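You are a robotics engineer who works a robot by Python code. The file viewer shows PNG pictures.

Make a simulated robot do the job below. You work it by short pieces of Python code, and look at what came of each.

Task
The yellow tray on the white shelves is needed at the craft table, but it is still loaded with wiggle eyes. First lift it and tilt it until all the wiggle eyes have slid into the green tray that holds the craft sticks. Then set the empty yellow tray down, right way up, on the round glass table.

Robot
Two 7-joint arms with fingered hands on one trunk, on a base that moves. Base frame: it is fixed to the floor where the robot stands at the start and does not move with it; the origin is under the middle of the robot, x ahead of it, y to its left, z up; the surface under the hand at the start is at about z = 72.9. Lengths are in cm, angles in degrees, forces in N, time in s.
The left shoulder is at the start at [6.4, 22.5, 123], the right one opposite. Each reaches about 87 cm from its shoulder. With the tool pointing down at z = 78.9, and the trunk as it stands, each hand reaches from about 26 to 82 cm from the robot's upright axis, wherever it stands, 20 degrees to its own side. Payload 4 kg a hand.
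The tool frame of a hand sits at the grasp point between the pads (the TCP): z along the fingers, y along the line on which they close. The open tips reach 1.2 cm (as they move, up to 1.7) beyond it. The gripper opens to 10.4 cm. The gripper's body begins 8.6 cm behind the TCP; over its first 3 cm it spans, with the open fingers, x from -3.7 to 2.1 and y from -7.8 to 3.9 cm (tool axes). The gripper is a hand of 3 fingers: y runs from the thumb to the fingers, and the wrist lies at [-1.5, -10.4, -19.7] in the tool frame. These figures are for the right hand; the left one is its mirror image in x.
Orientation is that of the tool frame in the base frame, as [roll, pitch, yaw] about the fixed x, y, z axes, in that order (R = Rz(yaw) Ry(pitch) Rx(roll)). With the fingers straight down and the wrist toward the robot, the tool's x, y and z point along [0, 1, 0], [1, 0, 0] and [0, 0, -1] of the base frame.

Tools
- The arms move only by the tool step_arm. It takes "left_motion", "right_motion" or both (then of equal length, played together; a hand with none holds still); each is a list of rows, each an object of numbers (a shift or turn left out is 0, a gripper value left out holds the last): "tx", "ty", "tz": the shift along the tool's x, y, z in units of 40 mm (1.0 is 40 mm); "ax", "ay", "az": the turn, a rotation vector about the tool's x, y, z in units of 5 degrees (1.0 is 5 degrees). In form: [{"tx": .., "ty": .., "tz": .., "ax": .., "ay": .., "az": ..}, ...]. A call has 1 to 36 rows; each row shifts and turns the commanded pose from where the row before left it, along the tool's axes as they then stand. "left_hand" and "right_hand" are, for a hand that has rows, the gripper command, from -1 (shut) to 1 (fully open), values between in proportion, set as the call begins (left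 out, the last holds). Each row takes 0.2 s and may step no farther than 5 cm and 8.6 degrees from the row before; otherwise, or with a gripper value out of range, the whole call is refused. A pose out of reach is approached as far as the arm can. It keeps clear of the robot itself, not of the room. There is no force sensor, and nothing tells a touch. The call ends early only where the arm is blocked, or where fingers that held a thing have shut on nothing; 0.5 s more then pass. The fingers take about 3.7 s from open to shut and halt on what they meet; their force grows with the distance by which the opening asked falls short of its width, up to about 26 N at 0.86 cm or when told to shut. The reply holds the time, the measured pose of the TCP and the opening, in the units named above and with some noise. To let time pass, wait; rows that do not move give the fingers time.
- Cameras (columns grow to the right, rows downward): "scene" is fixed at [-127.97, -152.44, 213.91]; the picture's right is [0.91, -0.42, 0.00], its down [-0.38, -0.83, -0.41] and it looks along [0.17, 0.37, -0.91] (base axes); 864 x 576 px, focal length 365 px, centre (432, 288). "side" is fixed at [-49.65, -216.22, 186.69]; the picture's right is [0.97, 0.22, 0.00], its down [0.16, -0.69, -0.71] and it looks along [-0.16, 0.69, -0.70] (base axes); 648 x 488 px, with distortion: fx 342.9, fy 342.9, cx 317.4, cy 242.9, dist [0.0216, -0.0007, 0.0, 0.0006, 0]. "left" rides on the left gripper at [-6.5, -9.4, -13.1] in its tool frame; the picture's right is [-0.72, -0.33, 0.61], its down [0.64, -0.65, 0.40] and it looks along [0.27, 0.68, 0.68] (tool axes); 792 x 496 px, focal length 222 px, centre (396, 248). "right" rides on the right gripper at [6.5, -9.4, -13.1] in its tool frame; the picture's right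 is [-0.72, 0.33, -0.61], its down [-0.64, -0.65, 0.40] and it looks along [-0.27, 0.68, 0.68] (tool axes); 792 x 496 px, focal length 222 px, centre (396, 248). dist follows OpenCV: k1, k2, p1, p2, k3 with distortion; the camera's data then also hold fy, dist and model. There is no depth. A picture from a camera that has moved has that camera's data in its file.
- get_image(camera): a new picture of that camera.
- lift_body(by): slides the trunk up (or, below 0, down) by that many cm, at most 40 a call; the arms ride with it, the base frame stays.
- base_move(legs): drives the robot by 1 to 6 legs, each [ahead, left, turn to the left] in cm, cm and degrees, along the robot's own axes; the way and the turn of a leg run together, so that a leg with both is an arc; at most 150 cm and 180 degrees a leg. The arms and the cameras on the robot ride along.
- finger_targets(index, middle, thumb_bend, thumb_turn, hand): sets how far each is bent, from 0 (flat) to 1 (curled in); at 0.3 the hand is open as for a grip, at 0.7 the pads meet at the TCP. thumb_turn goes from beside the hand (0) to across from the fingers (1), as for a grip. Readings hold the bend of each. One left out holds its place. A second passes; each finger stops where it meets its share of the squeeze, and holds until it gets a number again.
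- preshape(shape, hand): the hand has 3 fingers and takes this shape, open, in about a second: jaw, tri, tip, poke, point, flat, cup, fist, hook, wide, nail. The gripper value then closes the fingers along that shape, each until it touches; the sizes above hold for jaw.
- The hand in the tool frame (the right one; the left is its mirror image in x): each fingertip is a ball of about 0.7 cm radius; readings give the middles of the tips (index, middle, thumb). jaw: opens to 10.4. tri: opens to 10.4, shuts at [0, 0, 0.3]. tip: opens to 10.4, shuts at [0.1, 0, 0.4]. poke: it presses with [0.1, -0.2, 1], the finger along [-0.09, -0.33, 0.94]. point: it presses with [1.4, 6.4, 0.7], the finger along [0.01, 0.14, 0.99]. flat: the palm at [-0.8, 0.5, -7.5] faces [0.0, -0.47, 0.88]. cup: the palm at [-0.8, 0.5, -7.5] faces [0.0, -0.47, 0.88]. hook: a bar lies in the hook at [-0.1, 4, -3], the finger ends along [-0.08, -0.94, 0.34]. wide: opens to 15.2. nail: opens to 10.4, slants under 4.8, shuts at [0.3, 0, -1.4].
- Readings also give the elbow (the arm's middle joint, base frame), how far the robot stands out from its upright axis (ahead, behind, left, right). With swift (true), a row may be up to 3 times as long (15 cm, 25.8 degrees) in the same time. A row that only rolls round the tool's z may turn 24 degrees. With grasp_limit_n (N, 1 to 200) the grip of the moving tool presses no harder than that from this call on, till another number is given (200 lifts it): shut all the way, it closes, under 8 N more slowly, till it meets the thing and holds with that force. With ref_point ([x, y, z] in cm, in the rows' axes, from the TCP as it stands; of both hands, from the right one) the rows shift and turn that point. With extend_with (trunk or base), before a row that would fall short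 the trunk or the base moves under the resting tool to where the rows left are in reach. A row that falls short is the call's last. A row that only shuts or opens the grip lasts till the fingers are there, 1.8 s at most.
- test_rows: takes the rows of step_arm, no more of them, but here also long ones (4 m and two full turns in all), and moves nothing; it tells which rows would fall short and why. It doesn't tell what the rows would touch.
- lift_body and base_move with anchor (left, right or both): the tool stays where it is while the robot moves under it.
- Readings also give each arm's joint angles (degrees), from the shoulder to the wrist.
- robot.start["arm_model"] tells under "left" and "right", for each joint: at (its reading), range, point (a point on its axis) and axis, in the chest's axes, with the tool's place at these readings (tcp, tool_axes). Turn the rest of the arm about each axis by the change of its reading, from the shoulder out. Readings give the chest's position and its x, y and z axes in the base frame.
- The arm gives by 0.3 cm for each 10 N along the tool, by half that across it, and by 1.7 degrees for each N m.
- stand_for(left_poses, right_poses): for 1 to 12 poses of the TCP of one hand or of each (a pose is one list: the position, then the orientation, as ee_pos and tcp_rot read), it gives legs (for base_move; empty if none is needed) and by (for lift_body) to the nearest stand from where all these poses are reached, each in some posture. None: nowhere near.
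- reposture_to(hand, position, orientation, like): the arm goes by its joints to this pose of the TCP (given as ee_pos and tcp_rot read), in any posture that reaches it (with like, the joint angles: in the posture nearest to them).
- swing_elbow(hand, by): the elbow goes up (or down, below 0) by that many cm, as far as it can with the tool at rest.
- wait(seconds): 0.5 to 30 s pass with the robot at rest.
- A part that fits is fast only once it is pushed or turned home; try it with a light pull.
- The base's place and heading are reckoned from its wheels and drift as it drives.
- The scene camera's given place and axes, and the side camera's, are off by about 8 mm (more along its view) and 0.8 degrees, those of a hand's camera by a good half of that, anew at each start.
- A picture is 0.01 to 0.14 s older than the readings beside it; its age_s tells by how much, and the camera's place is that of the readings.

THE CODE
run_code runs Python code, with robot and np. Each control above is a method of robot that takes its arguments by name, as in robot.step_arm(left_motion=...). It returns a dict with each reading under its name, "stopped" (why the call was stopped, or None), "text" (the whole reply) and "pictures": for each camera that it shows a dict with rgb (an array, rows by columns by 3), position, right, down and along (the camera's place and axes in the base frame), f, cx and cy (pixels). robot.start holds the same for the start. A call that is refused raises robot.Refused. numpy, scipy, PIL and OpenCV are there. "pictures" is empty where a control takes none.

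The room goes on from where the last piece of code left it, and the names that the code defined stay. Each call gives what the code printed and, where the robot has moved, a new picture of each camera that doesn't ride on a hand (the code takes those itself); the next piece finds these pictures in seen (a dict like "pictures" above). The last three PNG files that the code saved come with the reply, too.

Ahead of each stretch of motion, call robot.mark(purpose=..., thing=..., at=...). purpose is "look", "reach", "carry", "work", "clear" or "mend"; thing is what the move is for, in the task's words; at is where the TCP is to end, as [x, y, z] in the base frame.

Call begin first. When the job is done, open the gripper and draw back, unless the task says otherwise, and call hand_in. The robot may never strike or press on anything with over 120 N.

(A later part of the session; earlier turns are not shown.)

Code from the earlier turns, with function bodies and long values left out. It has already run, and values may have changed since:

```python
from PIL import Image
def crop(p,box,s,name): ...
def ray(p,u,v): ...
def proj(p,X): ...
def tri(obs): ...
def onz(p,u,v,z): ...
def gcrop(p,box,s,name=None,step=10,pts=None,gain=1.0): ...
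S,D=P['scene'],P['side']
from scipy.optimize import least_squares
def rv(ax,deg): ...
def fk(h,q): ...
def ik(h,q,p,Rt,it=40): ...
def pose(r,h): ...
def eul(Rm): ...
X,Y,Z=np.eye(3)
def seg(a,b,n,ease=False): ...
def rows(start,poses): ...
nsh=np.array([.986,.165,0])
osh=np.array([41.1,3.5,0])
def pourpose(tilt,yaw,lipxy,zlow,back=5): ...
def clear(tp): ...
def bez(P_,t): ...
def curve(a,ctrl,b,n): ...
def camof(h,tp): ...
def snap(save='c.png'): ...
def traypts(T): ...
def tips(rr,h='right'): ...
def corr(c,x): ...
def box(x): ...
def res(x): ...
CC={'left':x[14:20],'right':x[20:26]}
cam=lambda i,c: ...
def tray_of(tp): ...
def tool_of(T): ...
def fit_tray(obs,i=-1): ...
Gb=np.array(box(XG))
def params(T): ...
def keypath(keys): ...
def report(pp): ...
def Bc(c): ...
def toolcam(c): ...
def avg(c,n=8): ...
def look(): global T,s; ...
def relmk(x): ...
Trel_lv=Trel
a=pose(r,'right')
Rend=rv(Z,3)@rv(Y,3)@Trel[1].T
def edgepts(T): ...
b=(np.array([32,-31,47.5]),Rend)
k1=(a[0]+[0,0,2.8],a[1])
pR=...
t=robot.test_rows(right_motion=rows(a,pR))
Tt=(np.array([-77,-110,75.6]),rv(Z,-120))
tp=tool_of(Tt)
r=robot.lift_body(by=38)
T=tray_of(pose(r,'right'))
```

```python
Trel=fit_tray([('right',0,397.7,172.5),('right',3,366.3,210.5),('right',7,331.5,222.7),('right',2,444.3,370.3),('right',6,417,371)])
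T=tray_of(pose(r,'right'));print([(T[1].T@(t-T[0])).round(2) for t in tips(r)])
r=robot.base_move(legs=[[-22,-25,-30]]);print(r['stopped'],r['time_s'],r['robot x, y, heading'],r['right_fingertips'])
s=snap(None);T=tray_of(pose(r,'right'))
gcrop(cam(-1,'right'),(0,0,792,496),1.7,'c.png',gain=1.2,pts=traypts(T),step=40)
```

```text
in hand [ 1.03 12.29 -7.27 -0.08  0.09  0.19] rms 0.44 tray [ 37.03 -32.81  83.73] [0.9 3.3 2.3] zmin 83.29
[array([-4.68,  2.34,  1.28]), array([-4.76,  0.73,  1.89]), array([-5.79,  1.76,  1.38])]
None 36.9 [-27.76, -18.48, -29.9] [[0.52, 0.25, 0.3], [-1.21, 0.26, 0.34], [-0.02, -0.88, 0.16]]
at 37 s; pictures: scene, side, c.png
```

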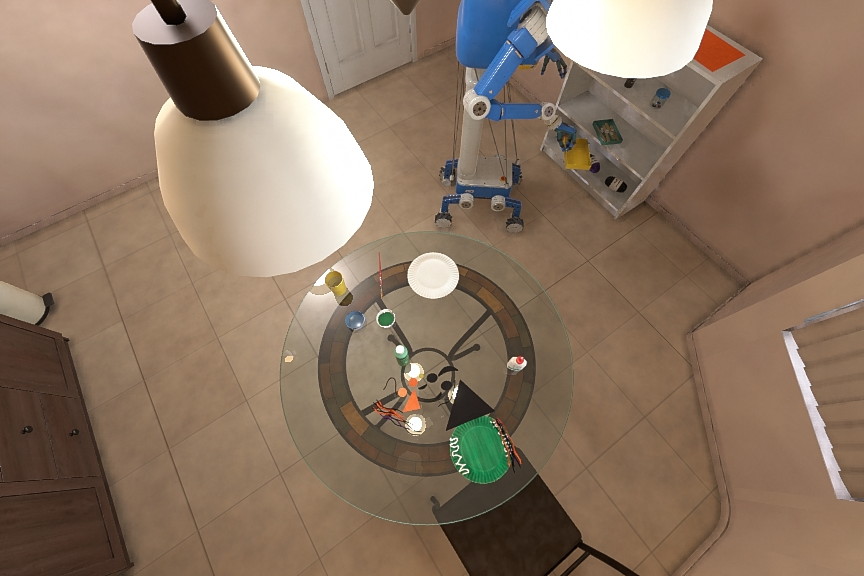

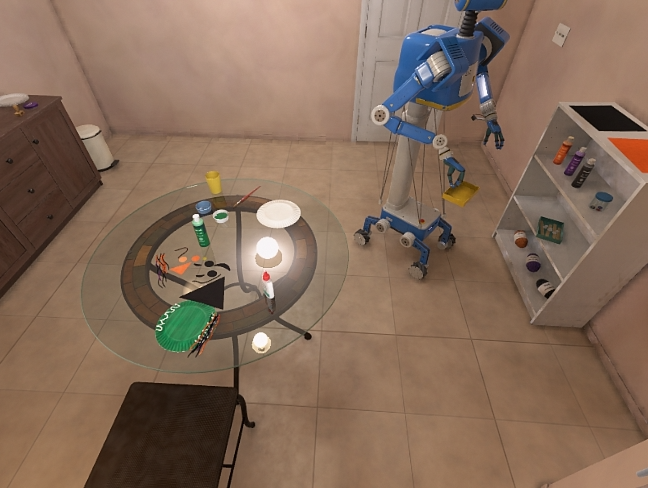

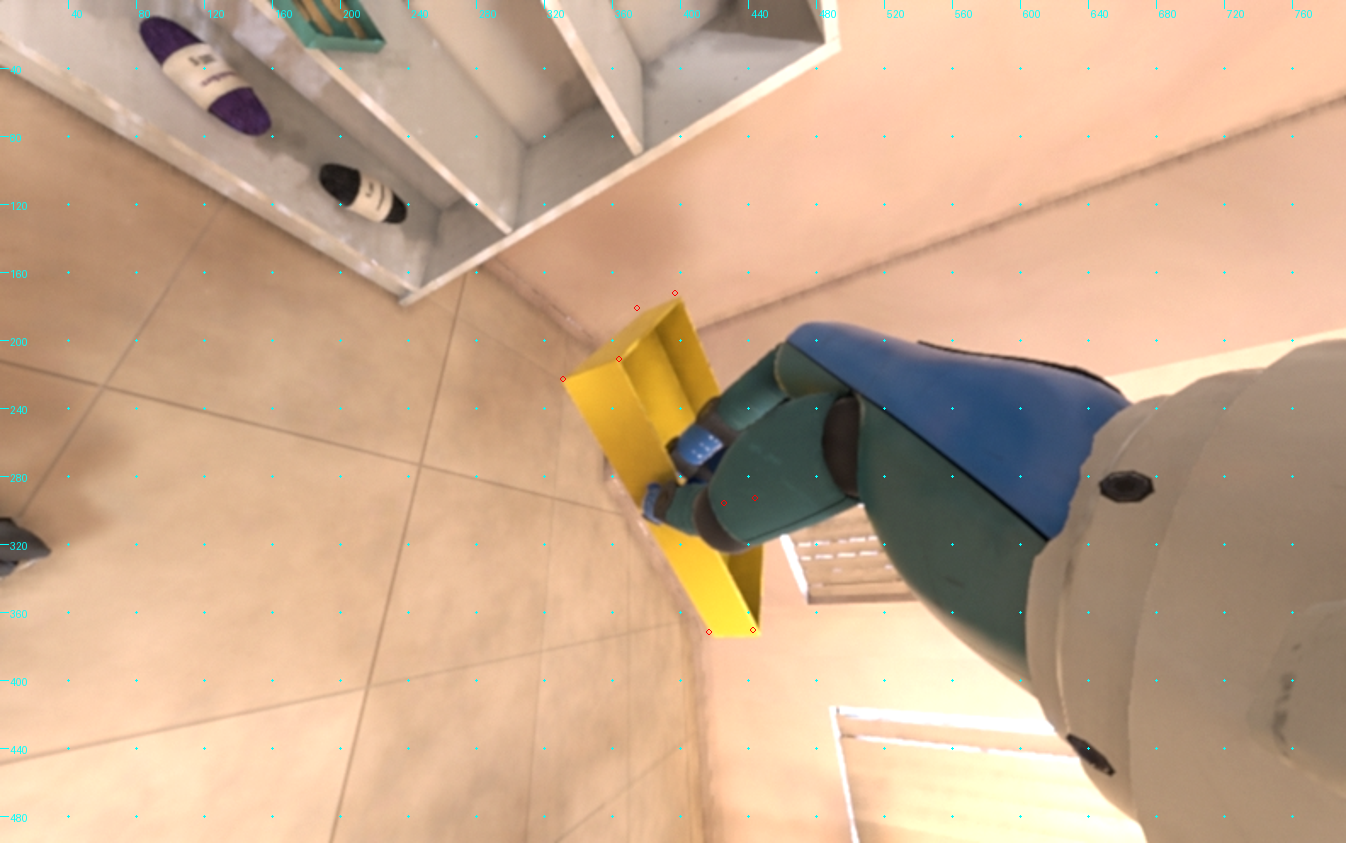

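```python
def leg(cur,goal):
    th=goal[2]-cur[2];h=np.radians(th)/2
    v=rv(Z,-(cur[2]+th/2))@np.array([goal[0]-cur[0],goal[1]-cur[1],0])*h/np.sin(h)
    return [round(float(v[0]),1),round(float(v[1]),1),round(float(th),1)]
lg=leg(r['robot x, y, heading'],(-26,-70,-115));print(lg)
r=robot.base_move(legs=[lg]);print(r['text'])
s=snap(None);T=tray_of(pose(r,'right'))
tab=[np.array([-115.3+56*np.cos(t),-120.2+56*np.sin(t),75.6]) for t in np.radians(np.arange(-60,100,10))]
marks=[np.array(x) for x in[(-108.26,-134.22,75.5),(-101.9,-149.5,75.5),(-98.7,-90.3,75.7),(-87.9,-138.35,88.8),(-77,-110,75.6)]]
gcrop(cam(-1,'right'),(0,0,792,496),1.8,'a.png',gain=1.0,pts=traypts(T)+tab+marks,step=40)
gcrop(cam(-1,'left'),(0,0,792,496),1.8,'b.png',gain=1.0,pts=traypts(T)+tab+marks,step=40)
sd=avg('side',3);sc=avg('scene',3)
def around(c,Xw,w,sc_,**k):
    u,v=proj(c,Xw).round().astype(int);return gcrop(c,(u-w,v-w,u+w,v+w),sc_,**k)
Image.fromarray(np.hstack([np.array(around(sc,T[0],40,9,pts=traypts(T))),np.array(around(sd,T[0],40,9,pts=traypts(T)))])).save('c.png')
```

```text
[54.5, -15.2, -85.1]
time_s: 41.1
left_ee_pos: [-17.67, -106.44, 85.0]
left_tcp_rot: [163.8, 0.0, -57.2]
left_finger_gap: 10.36
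left_shape: jaw
left_bend: [0.3, 0.3, 0.3, 0.97]
left_fingertips: [[-0.54, 5.75, 0.2], [1.1, 5.87, 0.41], [0.0, -5.88, 0.24]]
left_joint angles: [-28.8, 63.5, -35.0, 124.6, -22.6, -13.0, 56.7]
left_elbow: [20.35, -88.64, 118.97]
right_ee_pos: [-67.35, -87.1, 85.75]
right_tcp_rot: [170.0, 22.0, -18.8]
right_finger_gap: 0.0
right_shape: jaw
right_bend: [0.71, 0.71, 0.69, 1.0]
right_fingertips: [[0.52, 0.25, 0.3], [-1.18, 0.23, 0.42], [-0.02, -0.88, 0.16]]
right_joint angles: [-40.3, 26.6, -13.3, 128.0, -19.4, -40.4, 17.3]
right_elbow: [-51.84, -45.19, 109.52]
trunk travel left (down, up): [-74.5, 19.5]
robot x, y, heading: [-25.93, -70.74, -114.5]
stands out: [35.8, 34.7, 57.9, 41.1]
chest position: [-25.85, -70.88, 132.98]
chest axes: [[-0.415, -0.9098, 0.0002], [0.9098, -0.415, -0.0005], [0.0006, -0.0001, 1.0]]
cut short: leg 1
at 41 s; pictures: scene, side, a.png, b.png, c.png
```

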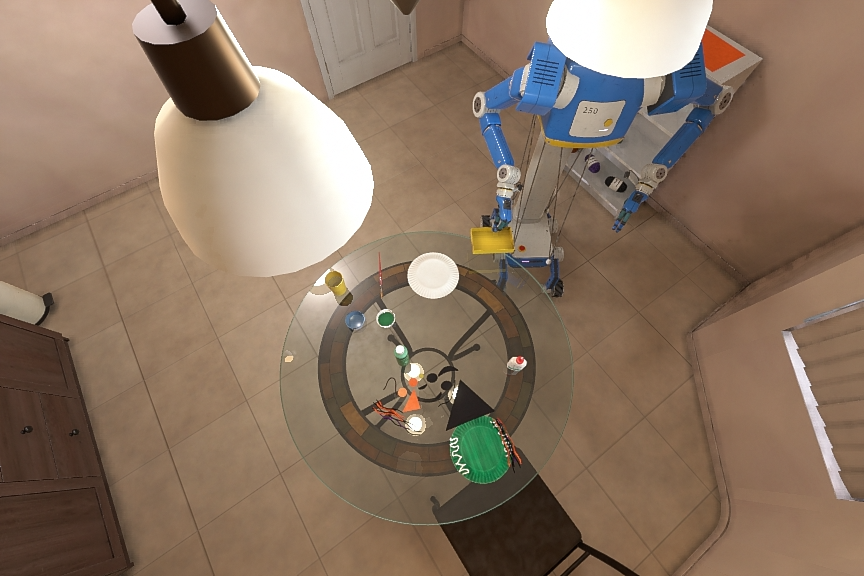

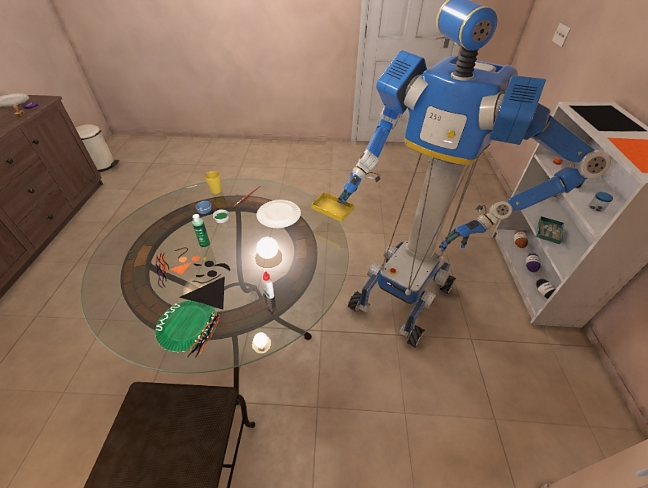

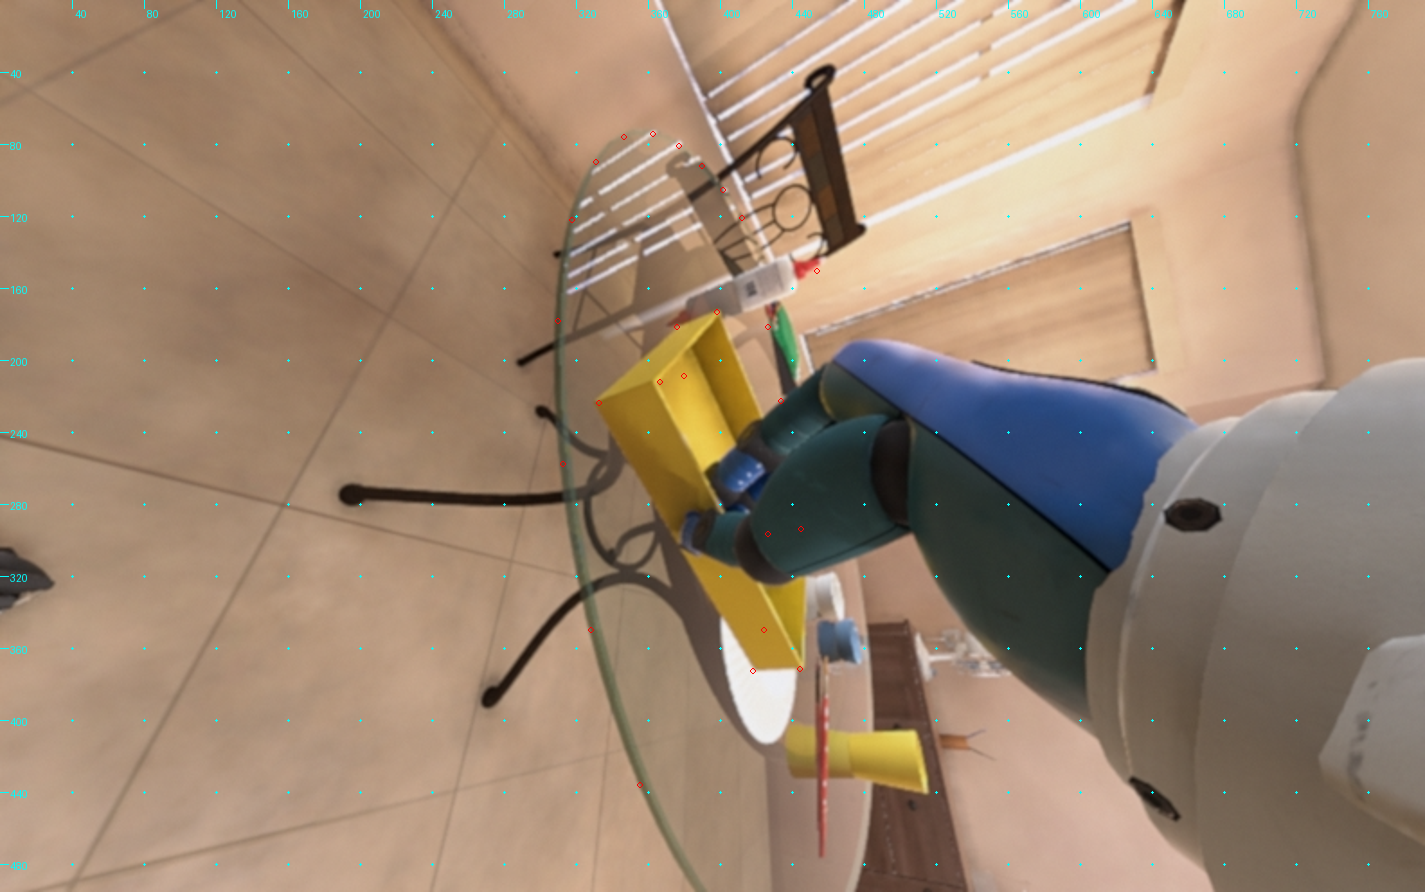

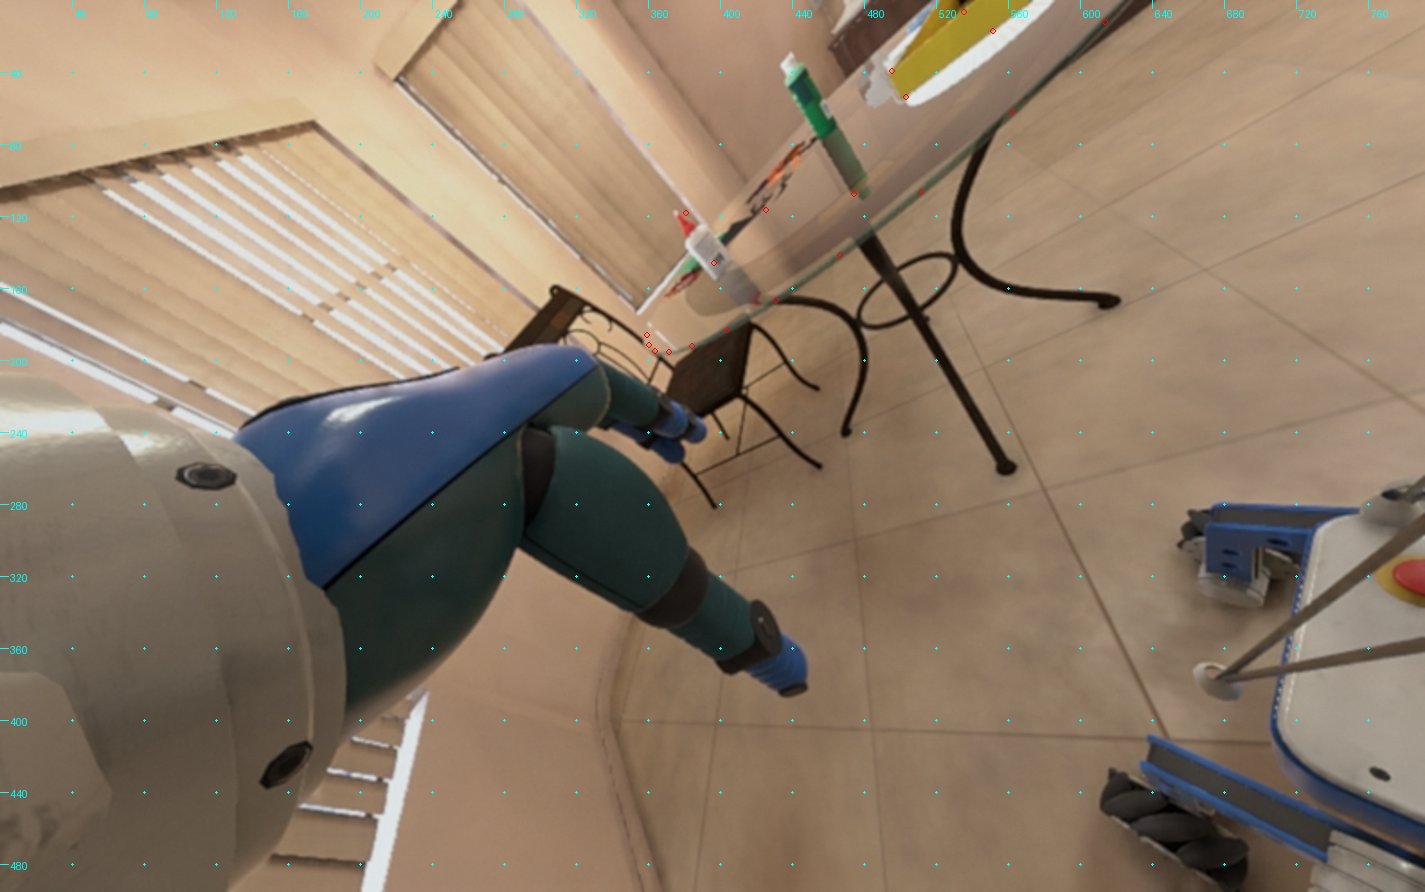

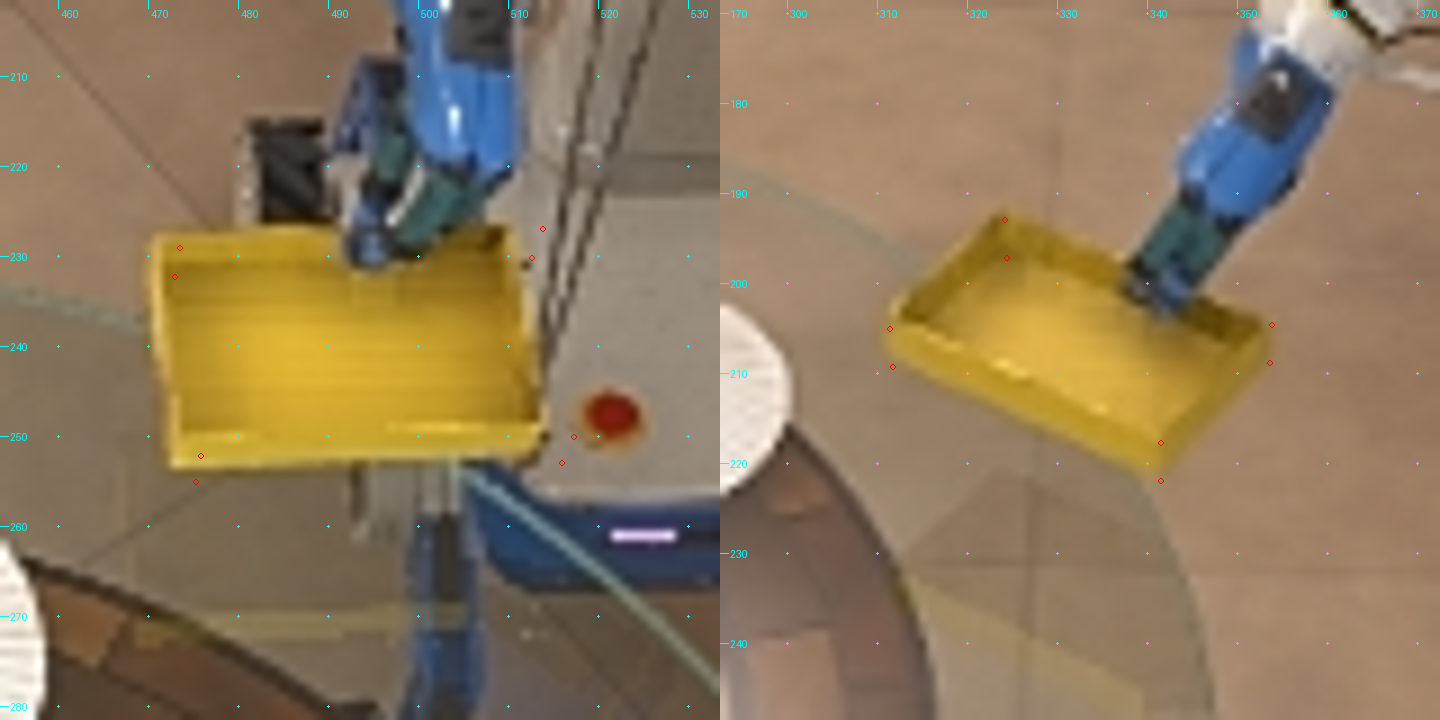

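```python
print(r['stopped'])
sd=avg('side',8);sc=avg('scene',8)
def enh(c,box,s_):
    d=dict(c);a=c['rgb'].astype(float);m=a[box[1]:box[3],box[0]:box[2]].reshape(-1,3);m=np.median(m,0);d['rgb']=np.clip((a-m)*3+128,0,255).astype(np.uint8);return gcrop(d,box,s_)
enh(sd,(300,185,365,260),14).save('a.png');enh(sc,(455,220,525,285),14).save('b.png')
gcrop(cam(-1,'right'),(300,150,480,390),5,'c.png',pts=traypts(T))
```

```text
None
at 41 s; pictures: a.png, b.png, c.png
```

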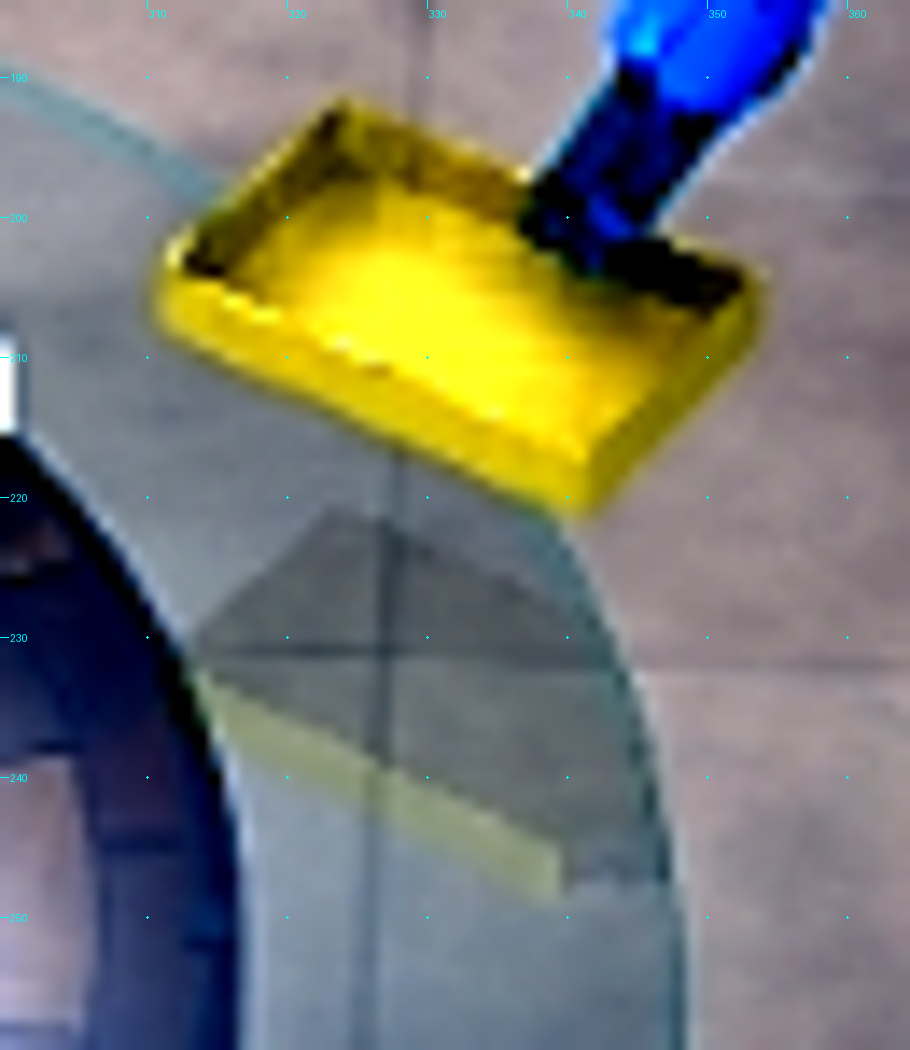

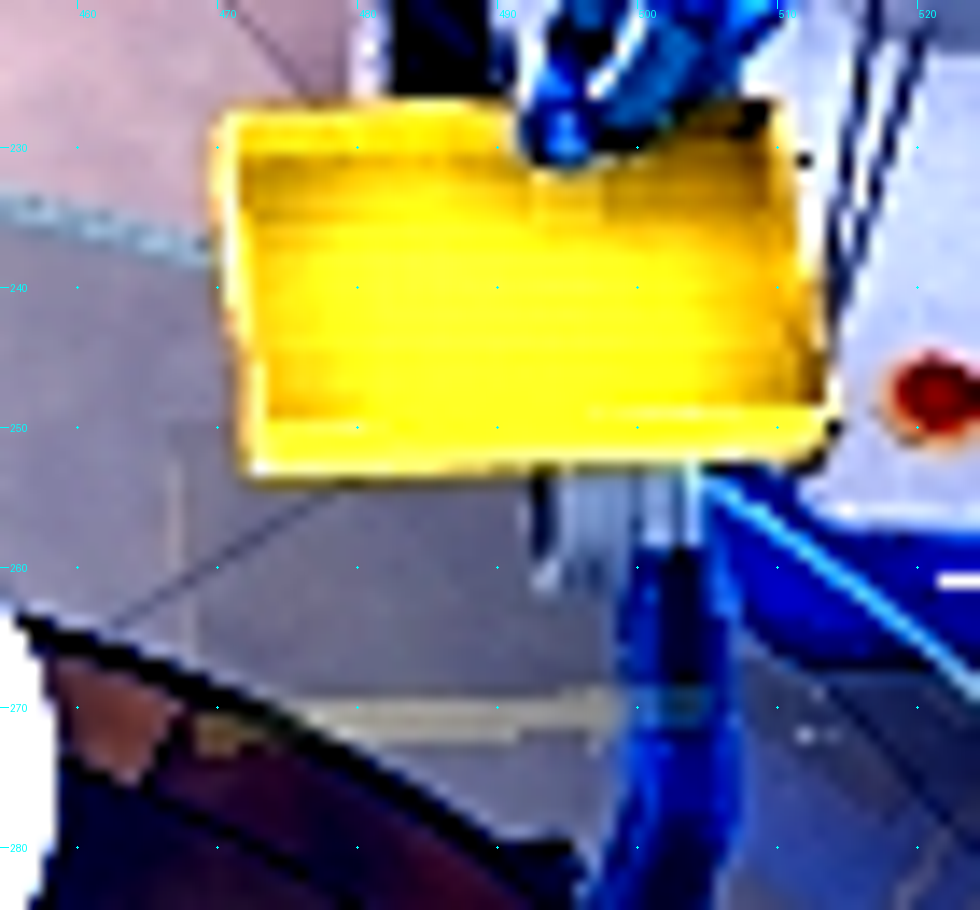

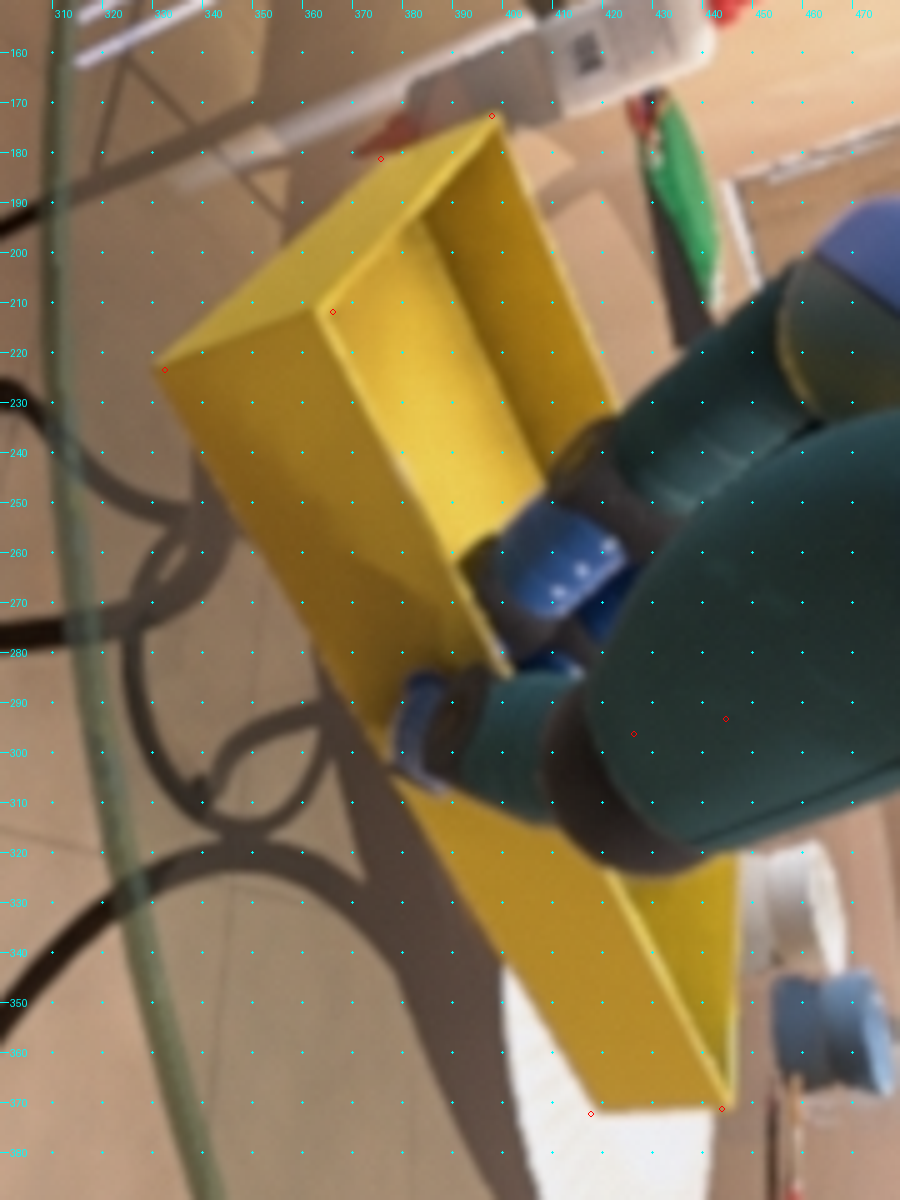

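```python
Trel=fit_tray([('right',0,399,171.7),('right',3,362.7,210.7),('right',7,330,222.5),('right',2,446.3,371.3),('right',6,419,371.7),('left',0,493.5,39.5),('left',4,501.5,53.5)])
T=tray_of(pose(r,'right'));C=traypts(T)
zs=[]
for c,k,d,m in [(sd,4,(341.2,221.5),(339.5,245.2)),(sd,5,(311.3,207.5),(311.8,231.7)),(sd,0,(341.5,217.5),(339.4,248.7)),(sc,5,(472.5,253.6),(468.7,269.9)),(sc,1,(472.8,250),(468.3,273))]:
    f=lambda z:(proj(c,[C[k][0],C[k][1],2*z[0]-C[k][2]])-proj(c,C[k]))-(np.array(m)-d)
    so=least_squares(f,[75.]);zs.append(so.x[0]);print(so.x.round(2),so.fun.round(1))
zt=float(np.mean(zs));print(zt)
print(tri([(cam(-1,'right'),455,143),(cam(-1,'left'),374.5,116.5)]),tri([(cam(-1,'right'),370,180.5),(cam(-1,'left'),424,173)]))
a=pose(r,'right')
Tt=(np.array([-76.5,-111,zt]),rv(Z,eul(T[1])[2]-6)@rv(Y,1.0));b=tool_of(Tt);print(b[0])
pR=curve(a,[(a[0]+b[0])/2*[1,1,0]+[0,0,a[0][2]],b[0]+[0,0,6]],(b[0]+[0,0,1.2],b[1]),11)+[(b[0]+[0,0,dz],b[1]) for dz in(.6,.25,0.0)]
print(robot.test_rows(right_motion=rows(a,pR))['text'])
print([round(np.array(traypts(tray_of(tp)))[:,2].min(),1) for tp in pR])
gcrop(sc,(390,215,590,400),5,'a.png',pts=traypts(Tt),step=20)
```

```text
in hand [-0.82 10.5  -7.82  0.02  0.18  0.09] rms 0.38 tray [-71.02 -91.02  83.88] [  -0.4    1.2 -112.8] zmin 83.71
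[76.06] [0.2 0. ]
[75.98] [-0.1  0. ]
[76.27] [0.1 0. ]
[76.5] [0.2 0.1]
[76.14] [-0.5 -0.1]
76.19154403276559
(array([ -86.57, -139.06,   90.18]), [array([ 1.7, -0.7]), array([1. , 1.1])]) (array([ -86.73, -138.61,   63.07]), [array([ 2.1, -1.1]), array([1.6, 1. ])])
[ -72.44790379 -107.46961314   78.05240818]
every row is in reach
right fingertips at the last pose, as now bent (base frame): [[-72.4, -108.0, 77.4], [-73.7, -107.3, 78.0], [-72.3, -106.8, 77.6]]
[np.float64(83.7), np.float64(83.6), np.float64(83.5), np.float64(83.1), np.float64(82.6), np.float64(81.9), np.float64(81.1), np.float64(80.1), np.float64(79.1), np.float64(78.1), np.float64(77.3), np.float64(76.7), np.float64(76.3), np.float64(76.1)]
at 41 s; pictures: scene, side, a.png
```

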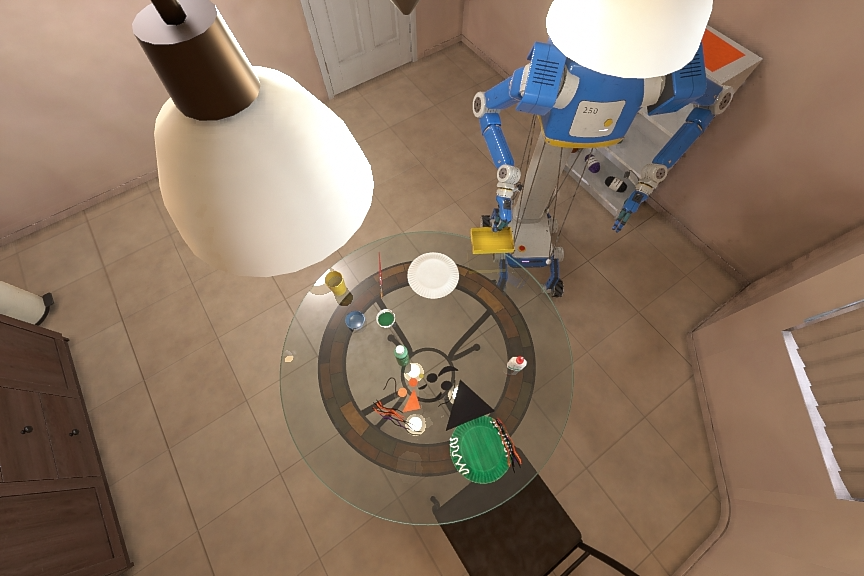

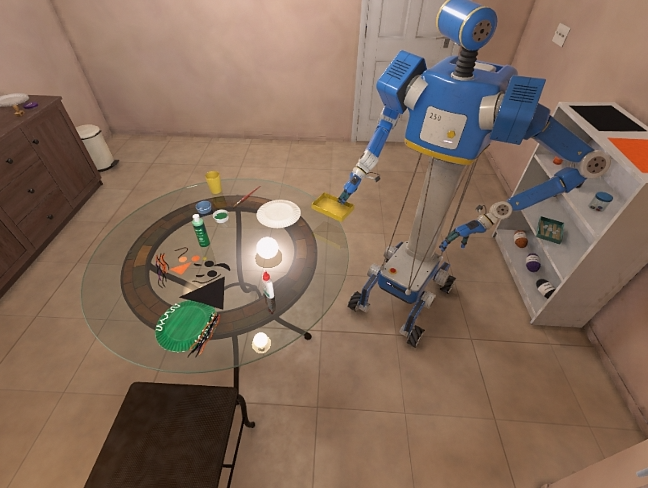

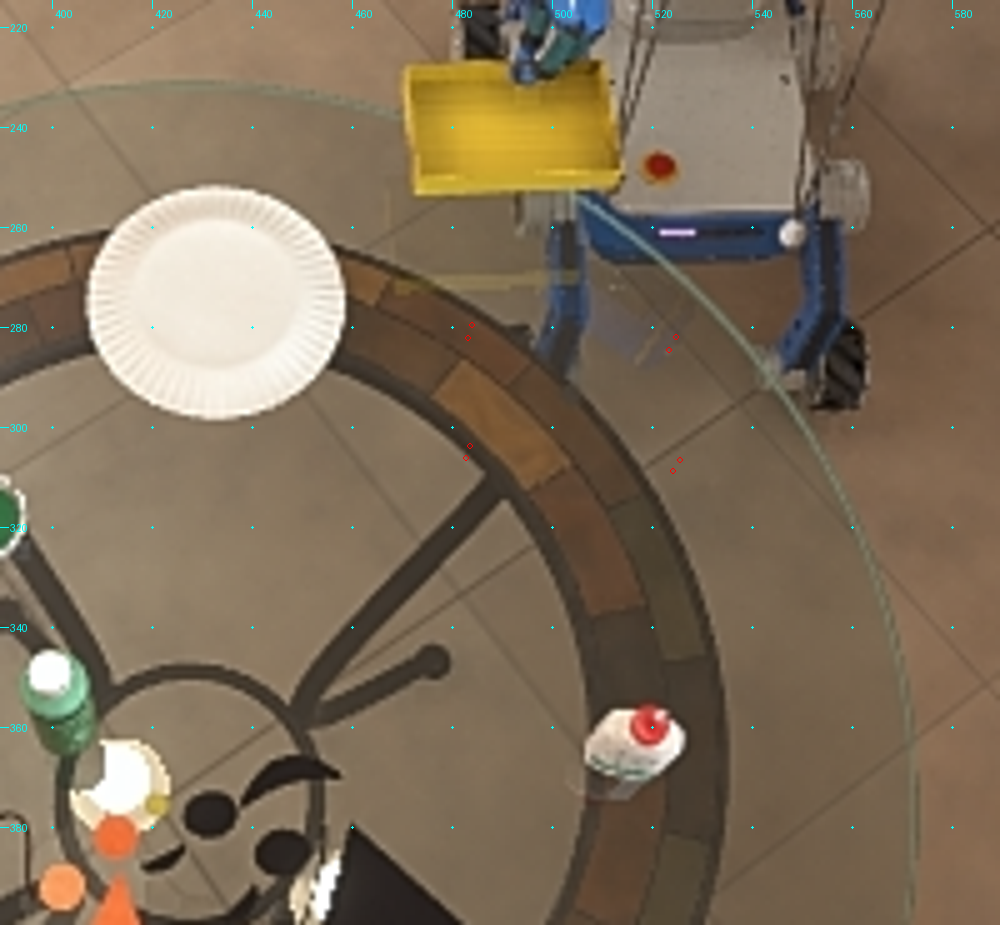

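```python
Tt=(np.array([-78,-112,zt]),rv(Z,eul(T[1])[2]-7)@rv(Y,1.0));b=tool_of(Tt)
pR=curve(a,[(a[0]+b[0])/2*[1,1,0]+[0,0,a[0][2]],b[0]+[0,0,6]],(b[0]+[0,0,1.2],b[1]),11)+[(b[0]+[0,0,dz],b[1]) for dz in(.6,.25,0.0)]
t=robot.test_rows(right_motion=rows(a,pR))
if 'every row is in reach' in t['text']:
    robot.mark(purpose='carry',thing='empty yellow tray onto the round glass table',at=b[0].round(1).tolist())
    r=robot.step_arm(right_motion=rows(a,pR));print(r['stopped'],r['right_ee_pos'],b[0],r['right_fingertips'])
    s=snap(None);T=tray_of(pose(r,'right'))
    gcrop(cam(-1,'right'),(260,130,500,400),4.5,'a.png',pts=traypts(T),step=20)
    around(cam(-1,'left'),T[0],50,11,pts=traypts(T)).save('b.png')
    Image.fromarray(np.hstack([np.array(around(avg('scene',3),T[0],40,9)),np.array(around(avg('side',3),T[0],40,9))])).save('c.png')
```

```text
None [-73.78, -108.66, 77.88] [ -73.8869072  -108.54086966   78.05240818] [[0.52, 0.25, 0.3], [-1.2, 0.2, 0.35], [-0.14, -0.84, 0.19]]
at 45 s; pictures: scene, side, a.png, b.png, c.png
```

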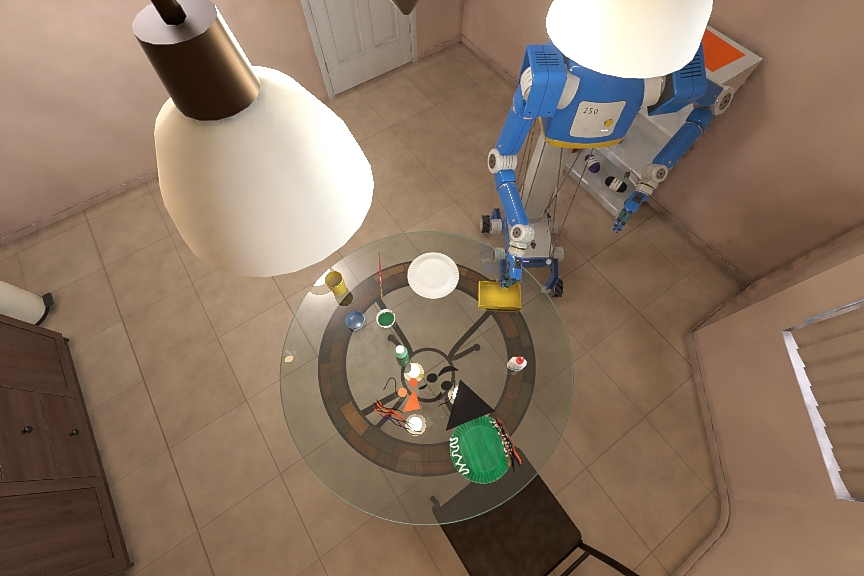

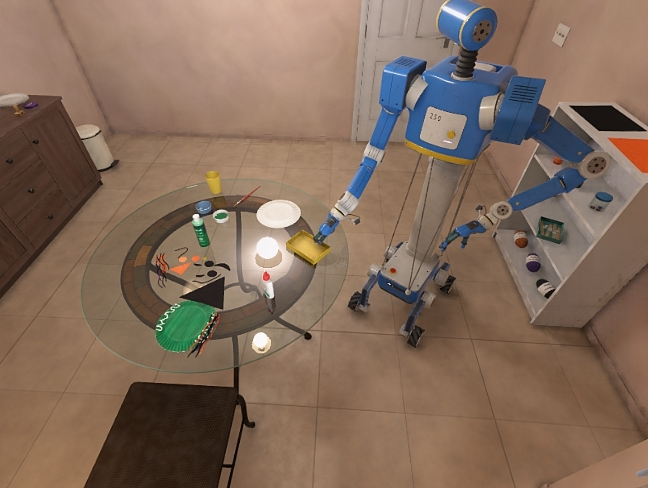

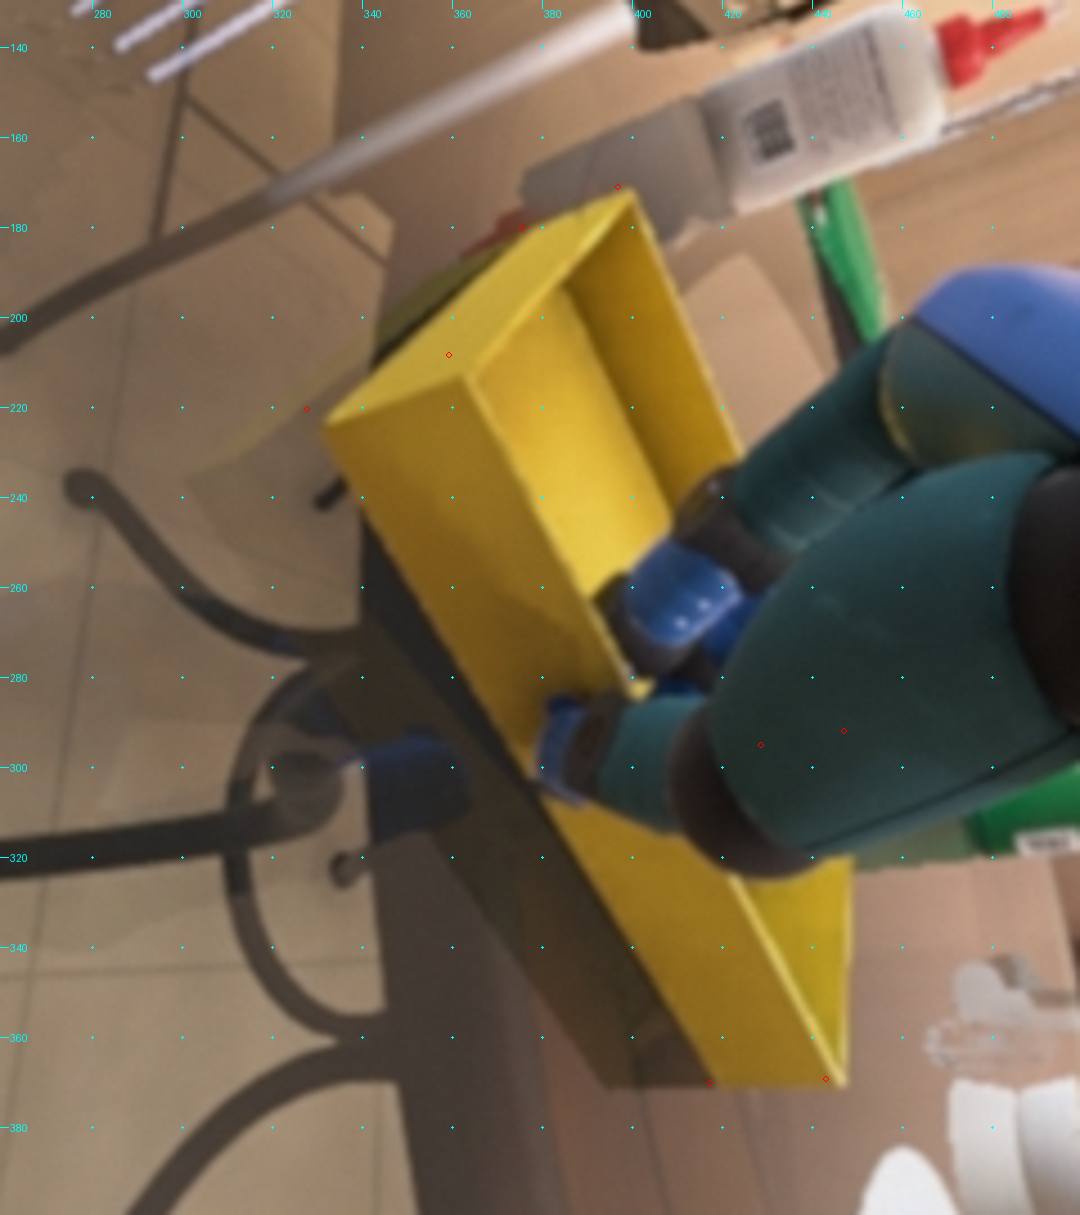

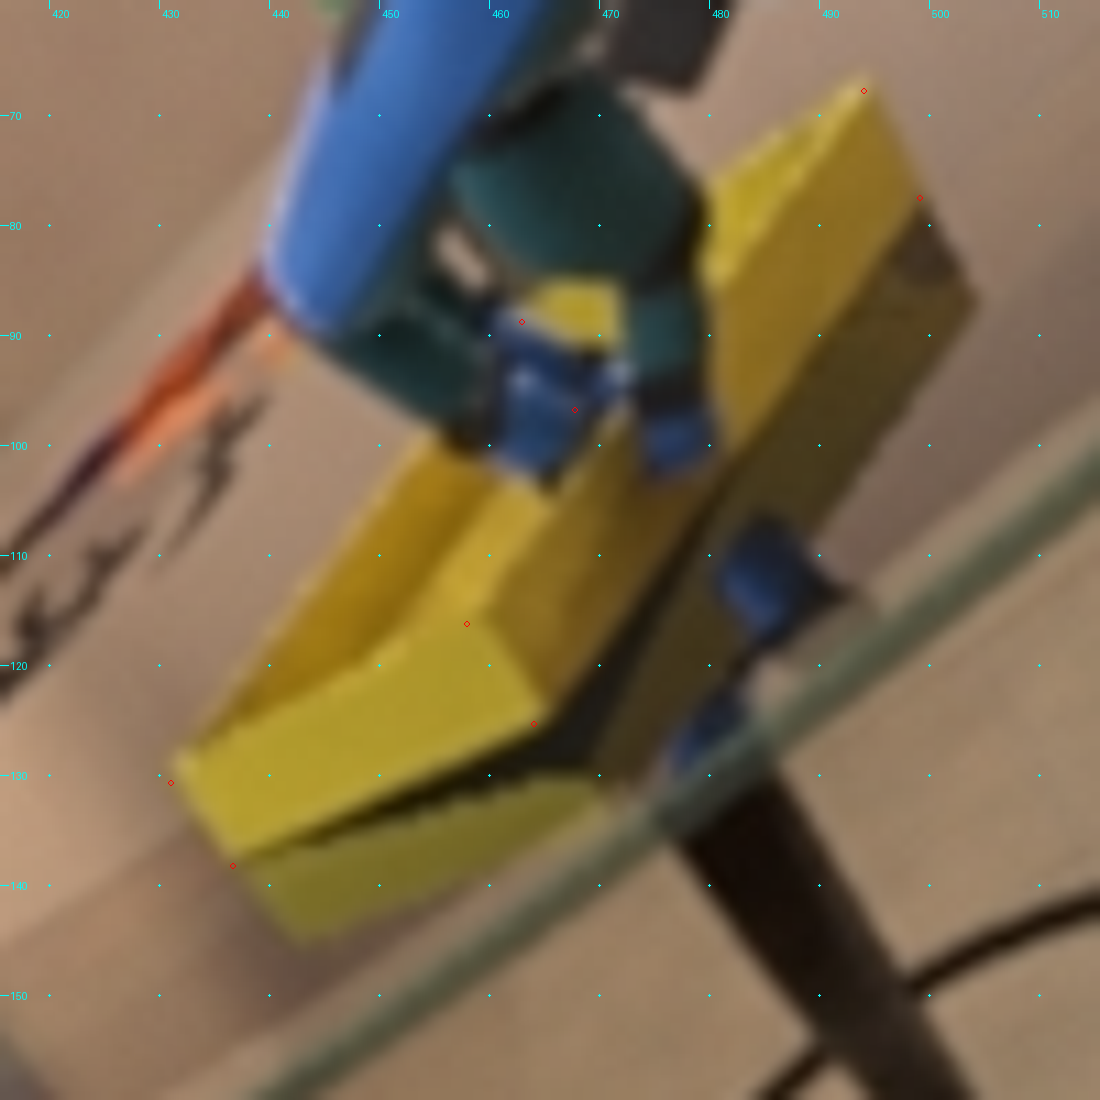

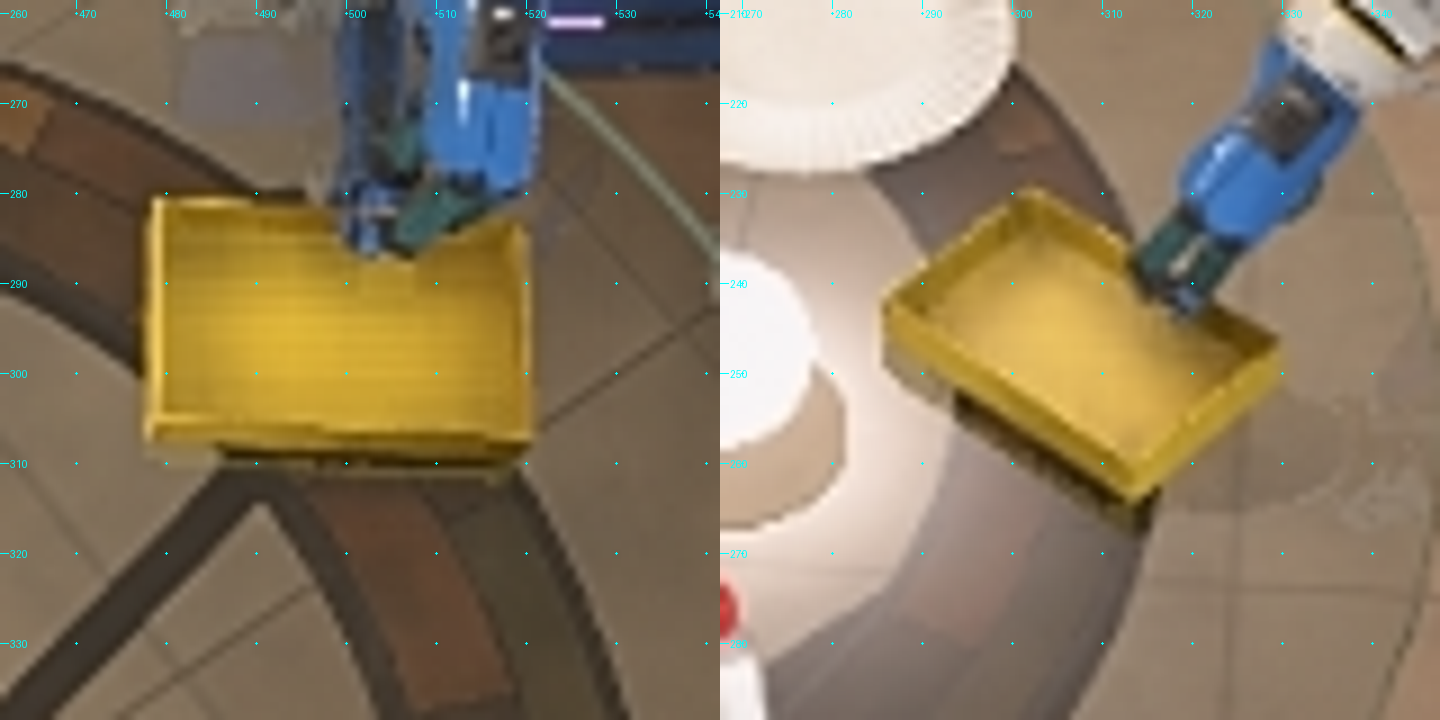

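```python
a=pose(r,'right');fw=Tt[1][:,0]*[1,1,0]
e=(a[0]-fw*16+[0,0,12],a[1])
robot.mark(purpose='clear',thing='yellow tray',at=e[0].round(1).tolist())
r=robot.step_arm(right_motion=[{}],right_hand=-0.45);print(r['time_s'],r['right_finger_gap'],r['right_fingertips'])
if r['right_finger_gap']>1.5:
    a=pose(r,'right');pR=curve(a,[a[0]+[0,0,7],a[0]+[0,0,12]],e,10)
    r=robot.step_arm(right_motion=rows(a,pR),right_hand=1);print(r['text'])
s=snap('a.png')
Image.fromarray(np.hstack([np.array(around(avg('scene',3),Tt[0],40,9)),np.array(around(avg('side',3),Tt[0],40,9))])).save('b.png')
Image.fromarray(np.hstack([np.array(gcrop(D,(490,120,640,310),5,gain=1.3,step=50)),np.array(gcrop(avg('side',4),(490,120,640,310),5,gain=1.3,step=50))])).save('c.png')
```

```text
46.2 3.02 [[0.65, 2.03, 0.38], [-1.13, 2.11, 0.39], [0.04, -2.17, 0.22]]
time_s: 49.2
left_ee_pos: [-17.63, -106.44, 85.08]
left_tcp_rot: [163.8, 0.0, -57.2]
left_finger_gap: 10.36
left_shape: jaw
left_bend: [0.3, 0.3, 0.3, 0.97]
left_fingertips: [[-0.54, 5.75, 0.2], [1.1, 5.87, 0.41], [0.0, -5.88, 0.24]]
left_joint angles: [-28.8, 63.5, -34.9, 124.6, -22.6, -13.0, 56.7]
left_elbow: [20.35, -88.64, 118.97]
right_ee_pos: [-65.82, -94.78, 89.85]
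right_tcp_rot: [169.6, 21.5, -25.9]
right_finger_gap: 9.69
right_shape: jaw
right_bend: [0.31, 0.3, 0.34, 0.97]
right_fingertips: [[0.61, 5.74, 0.3], [-1.06, 5.95, 0.4], [0.02, -5.9, 0.27]]
right_joint angles: [-27.2, 17.4, -17.8, 130.3, -24.4, -59.6, 15.9]
right_elbow: [-51.44, -52.47, 104.55]
right joints allow a turn about the tool's z of: [30.0, -310.0]
trunk travel left (down, up): [-74.5, 19.5]
robot x, y, heading: [-25.93, -70.72, -114.5]
stands out: [45.6, 34.7, 58.0, 36.6]
chest position: [-25.77, -70.91, 132.75]
chest axes: [[-0.4147, -0.91, -0.0002], [0.91, -0.4147, -0.0008], [0.0006, -0.0005, 1.0]]
at 51 s; pictures: scene, side, a.png, b.png, c.png
```

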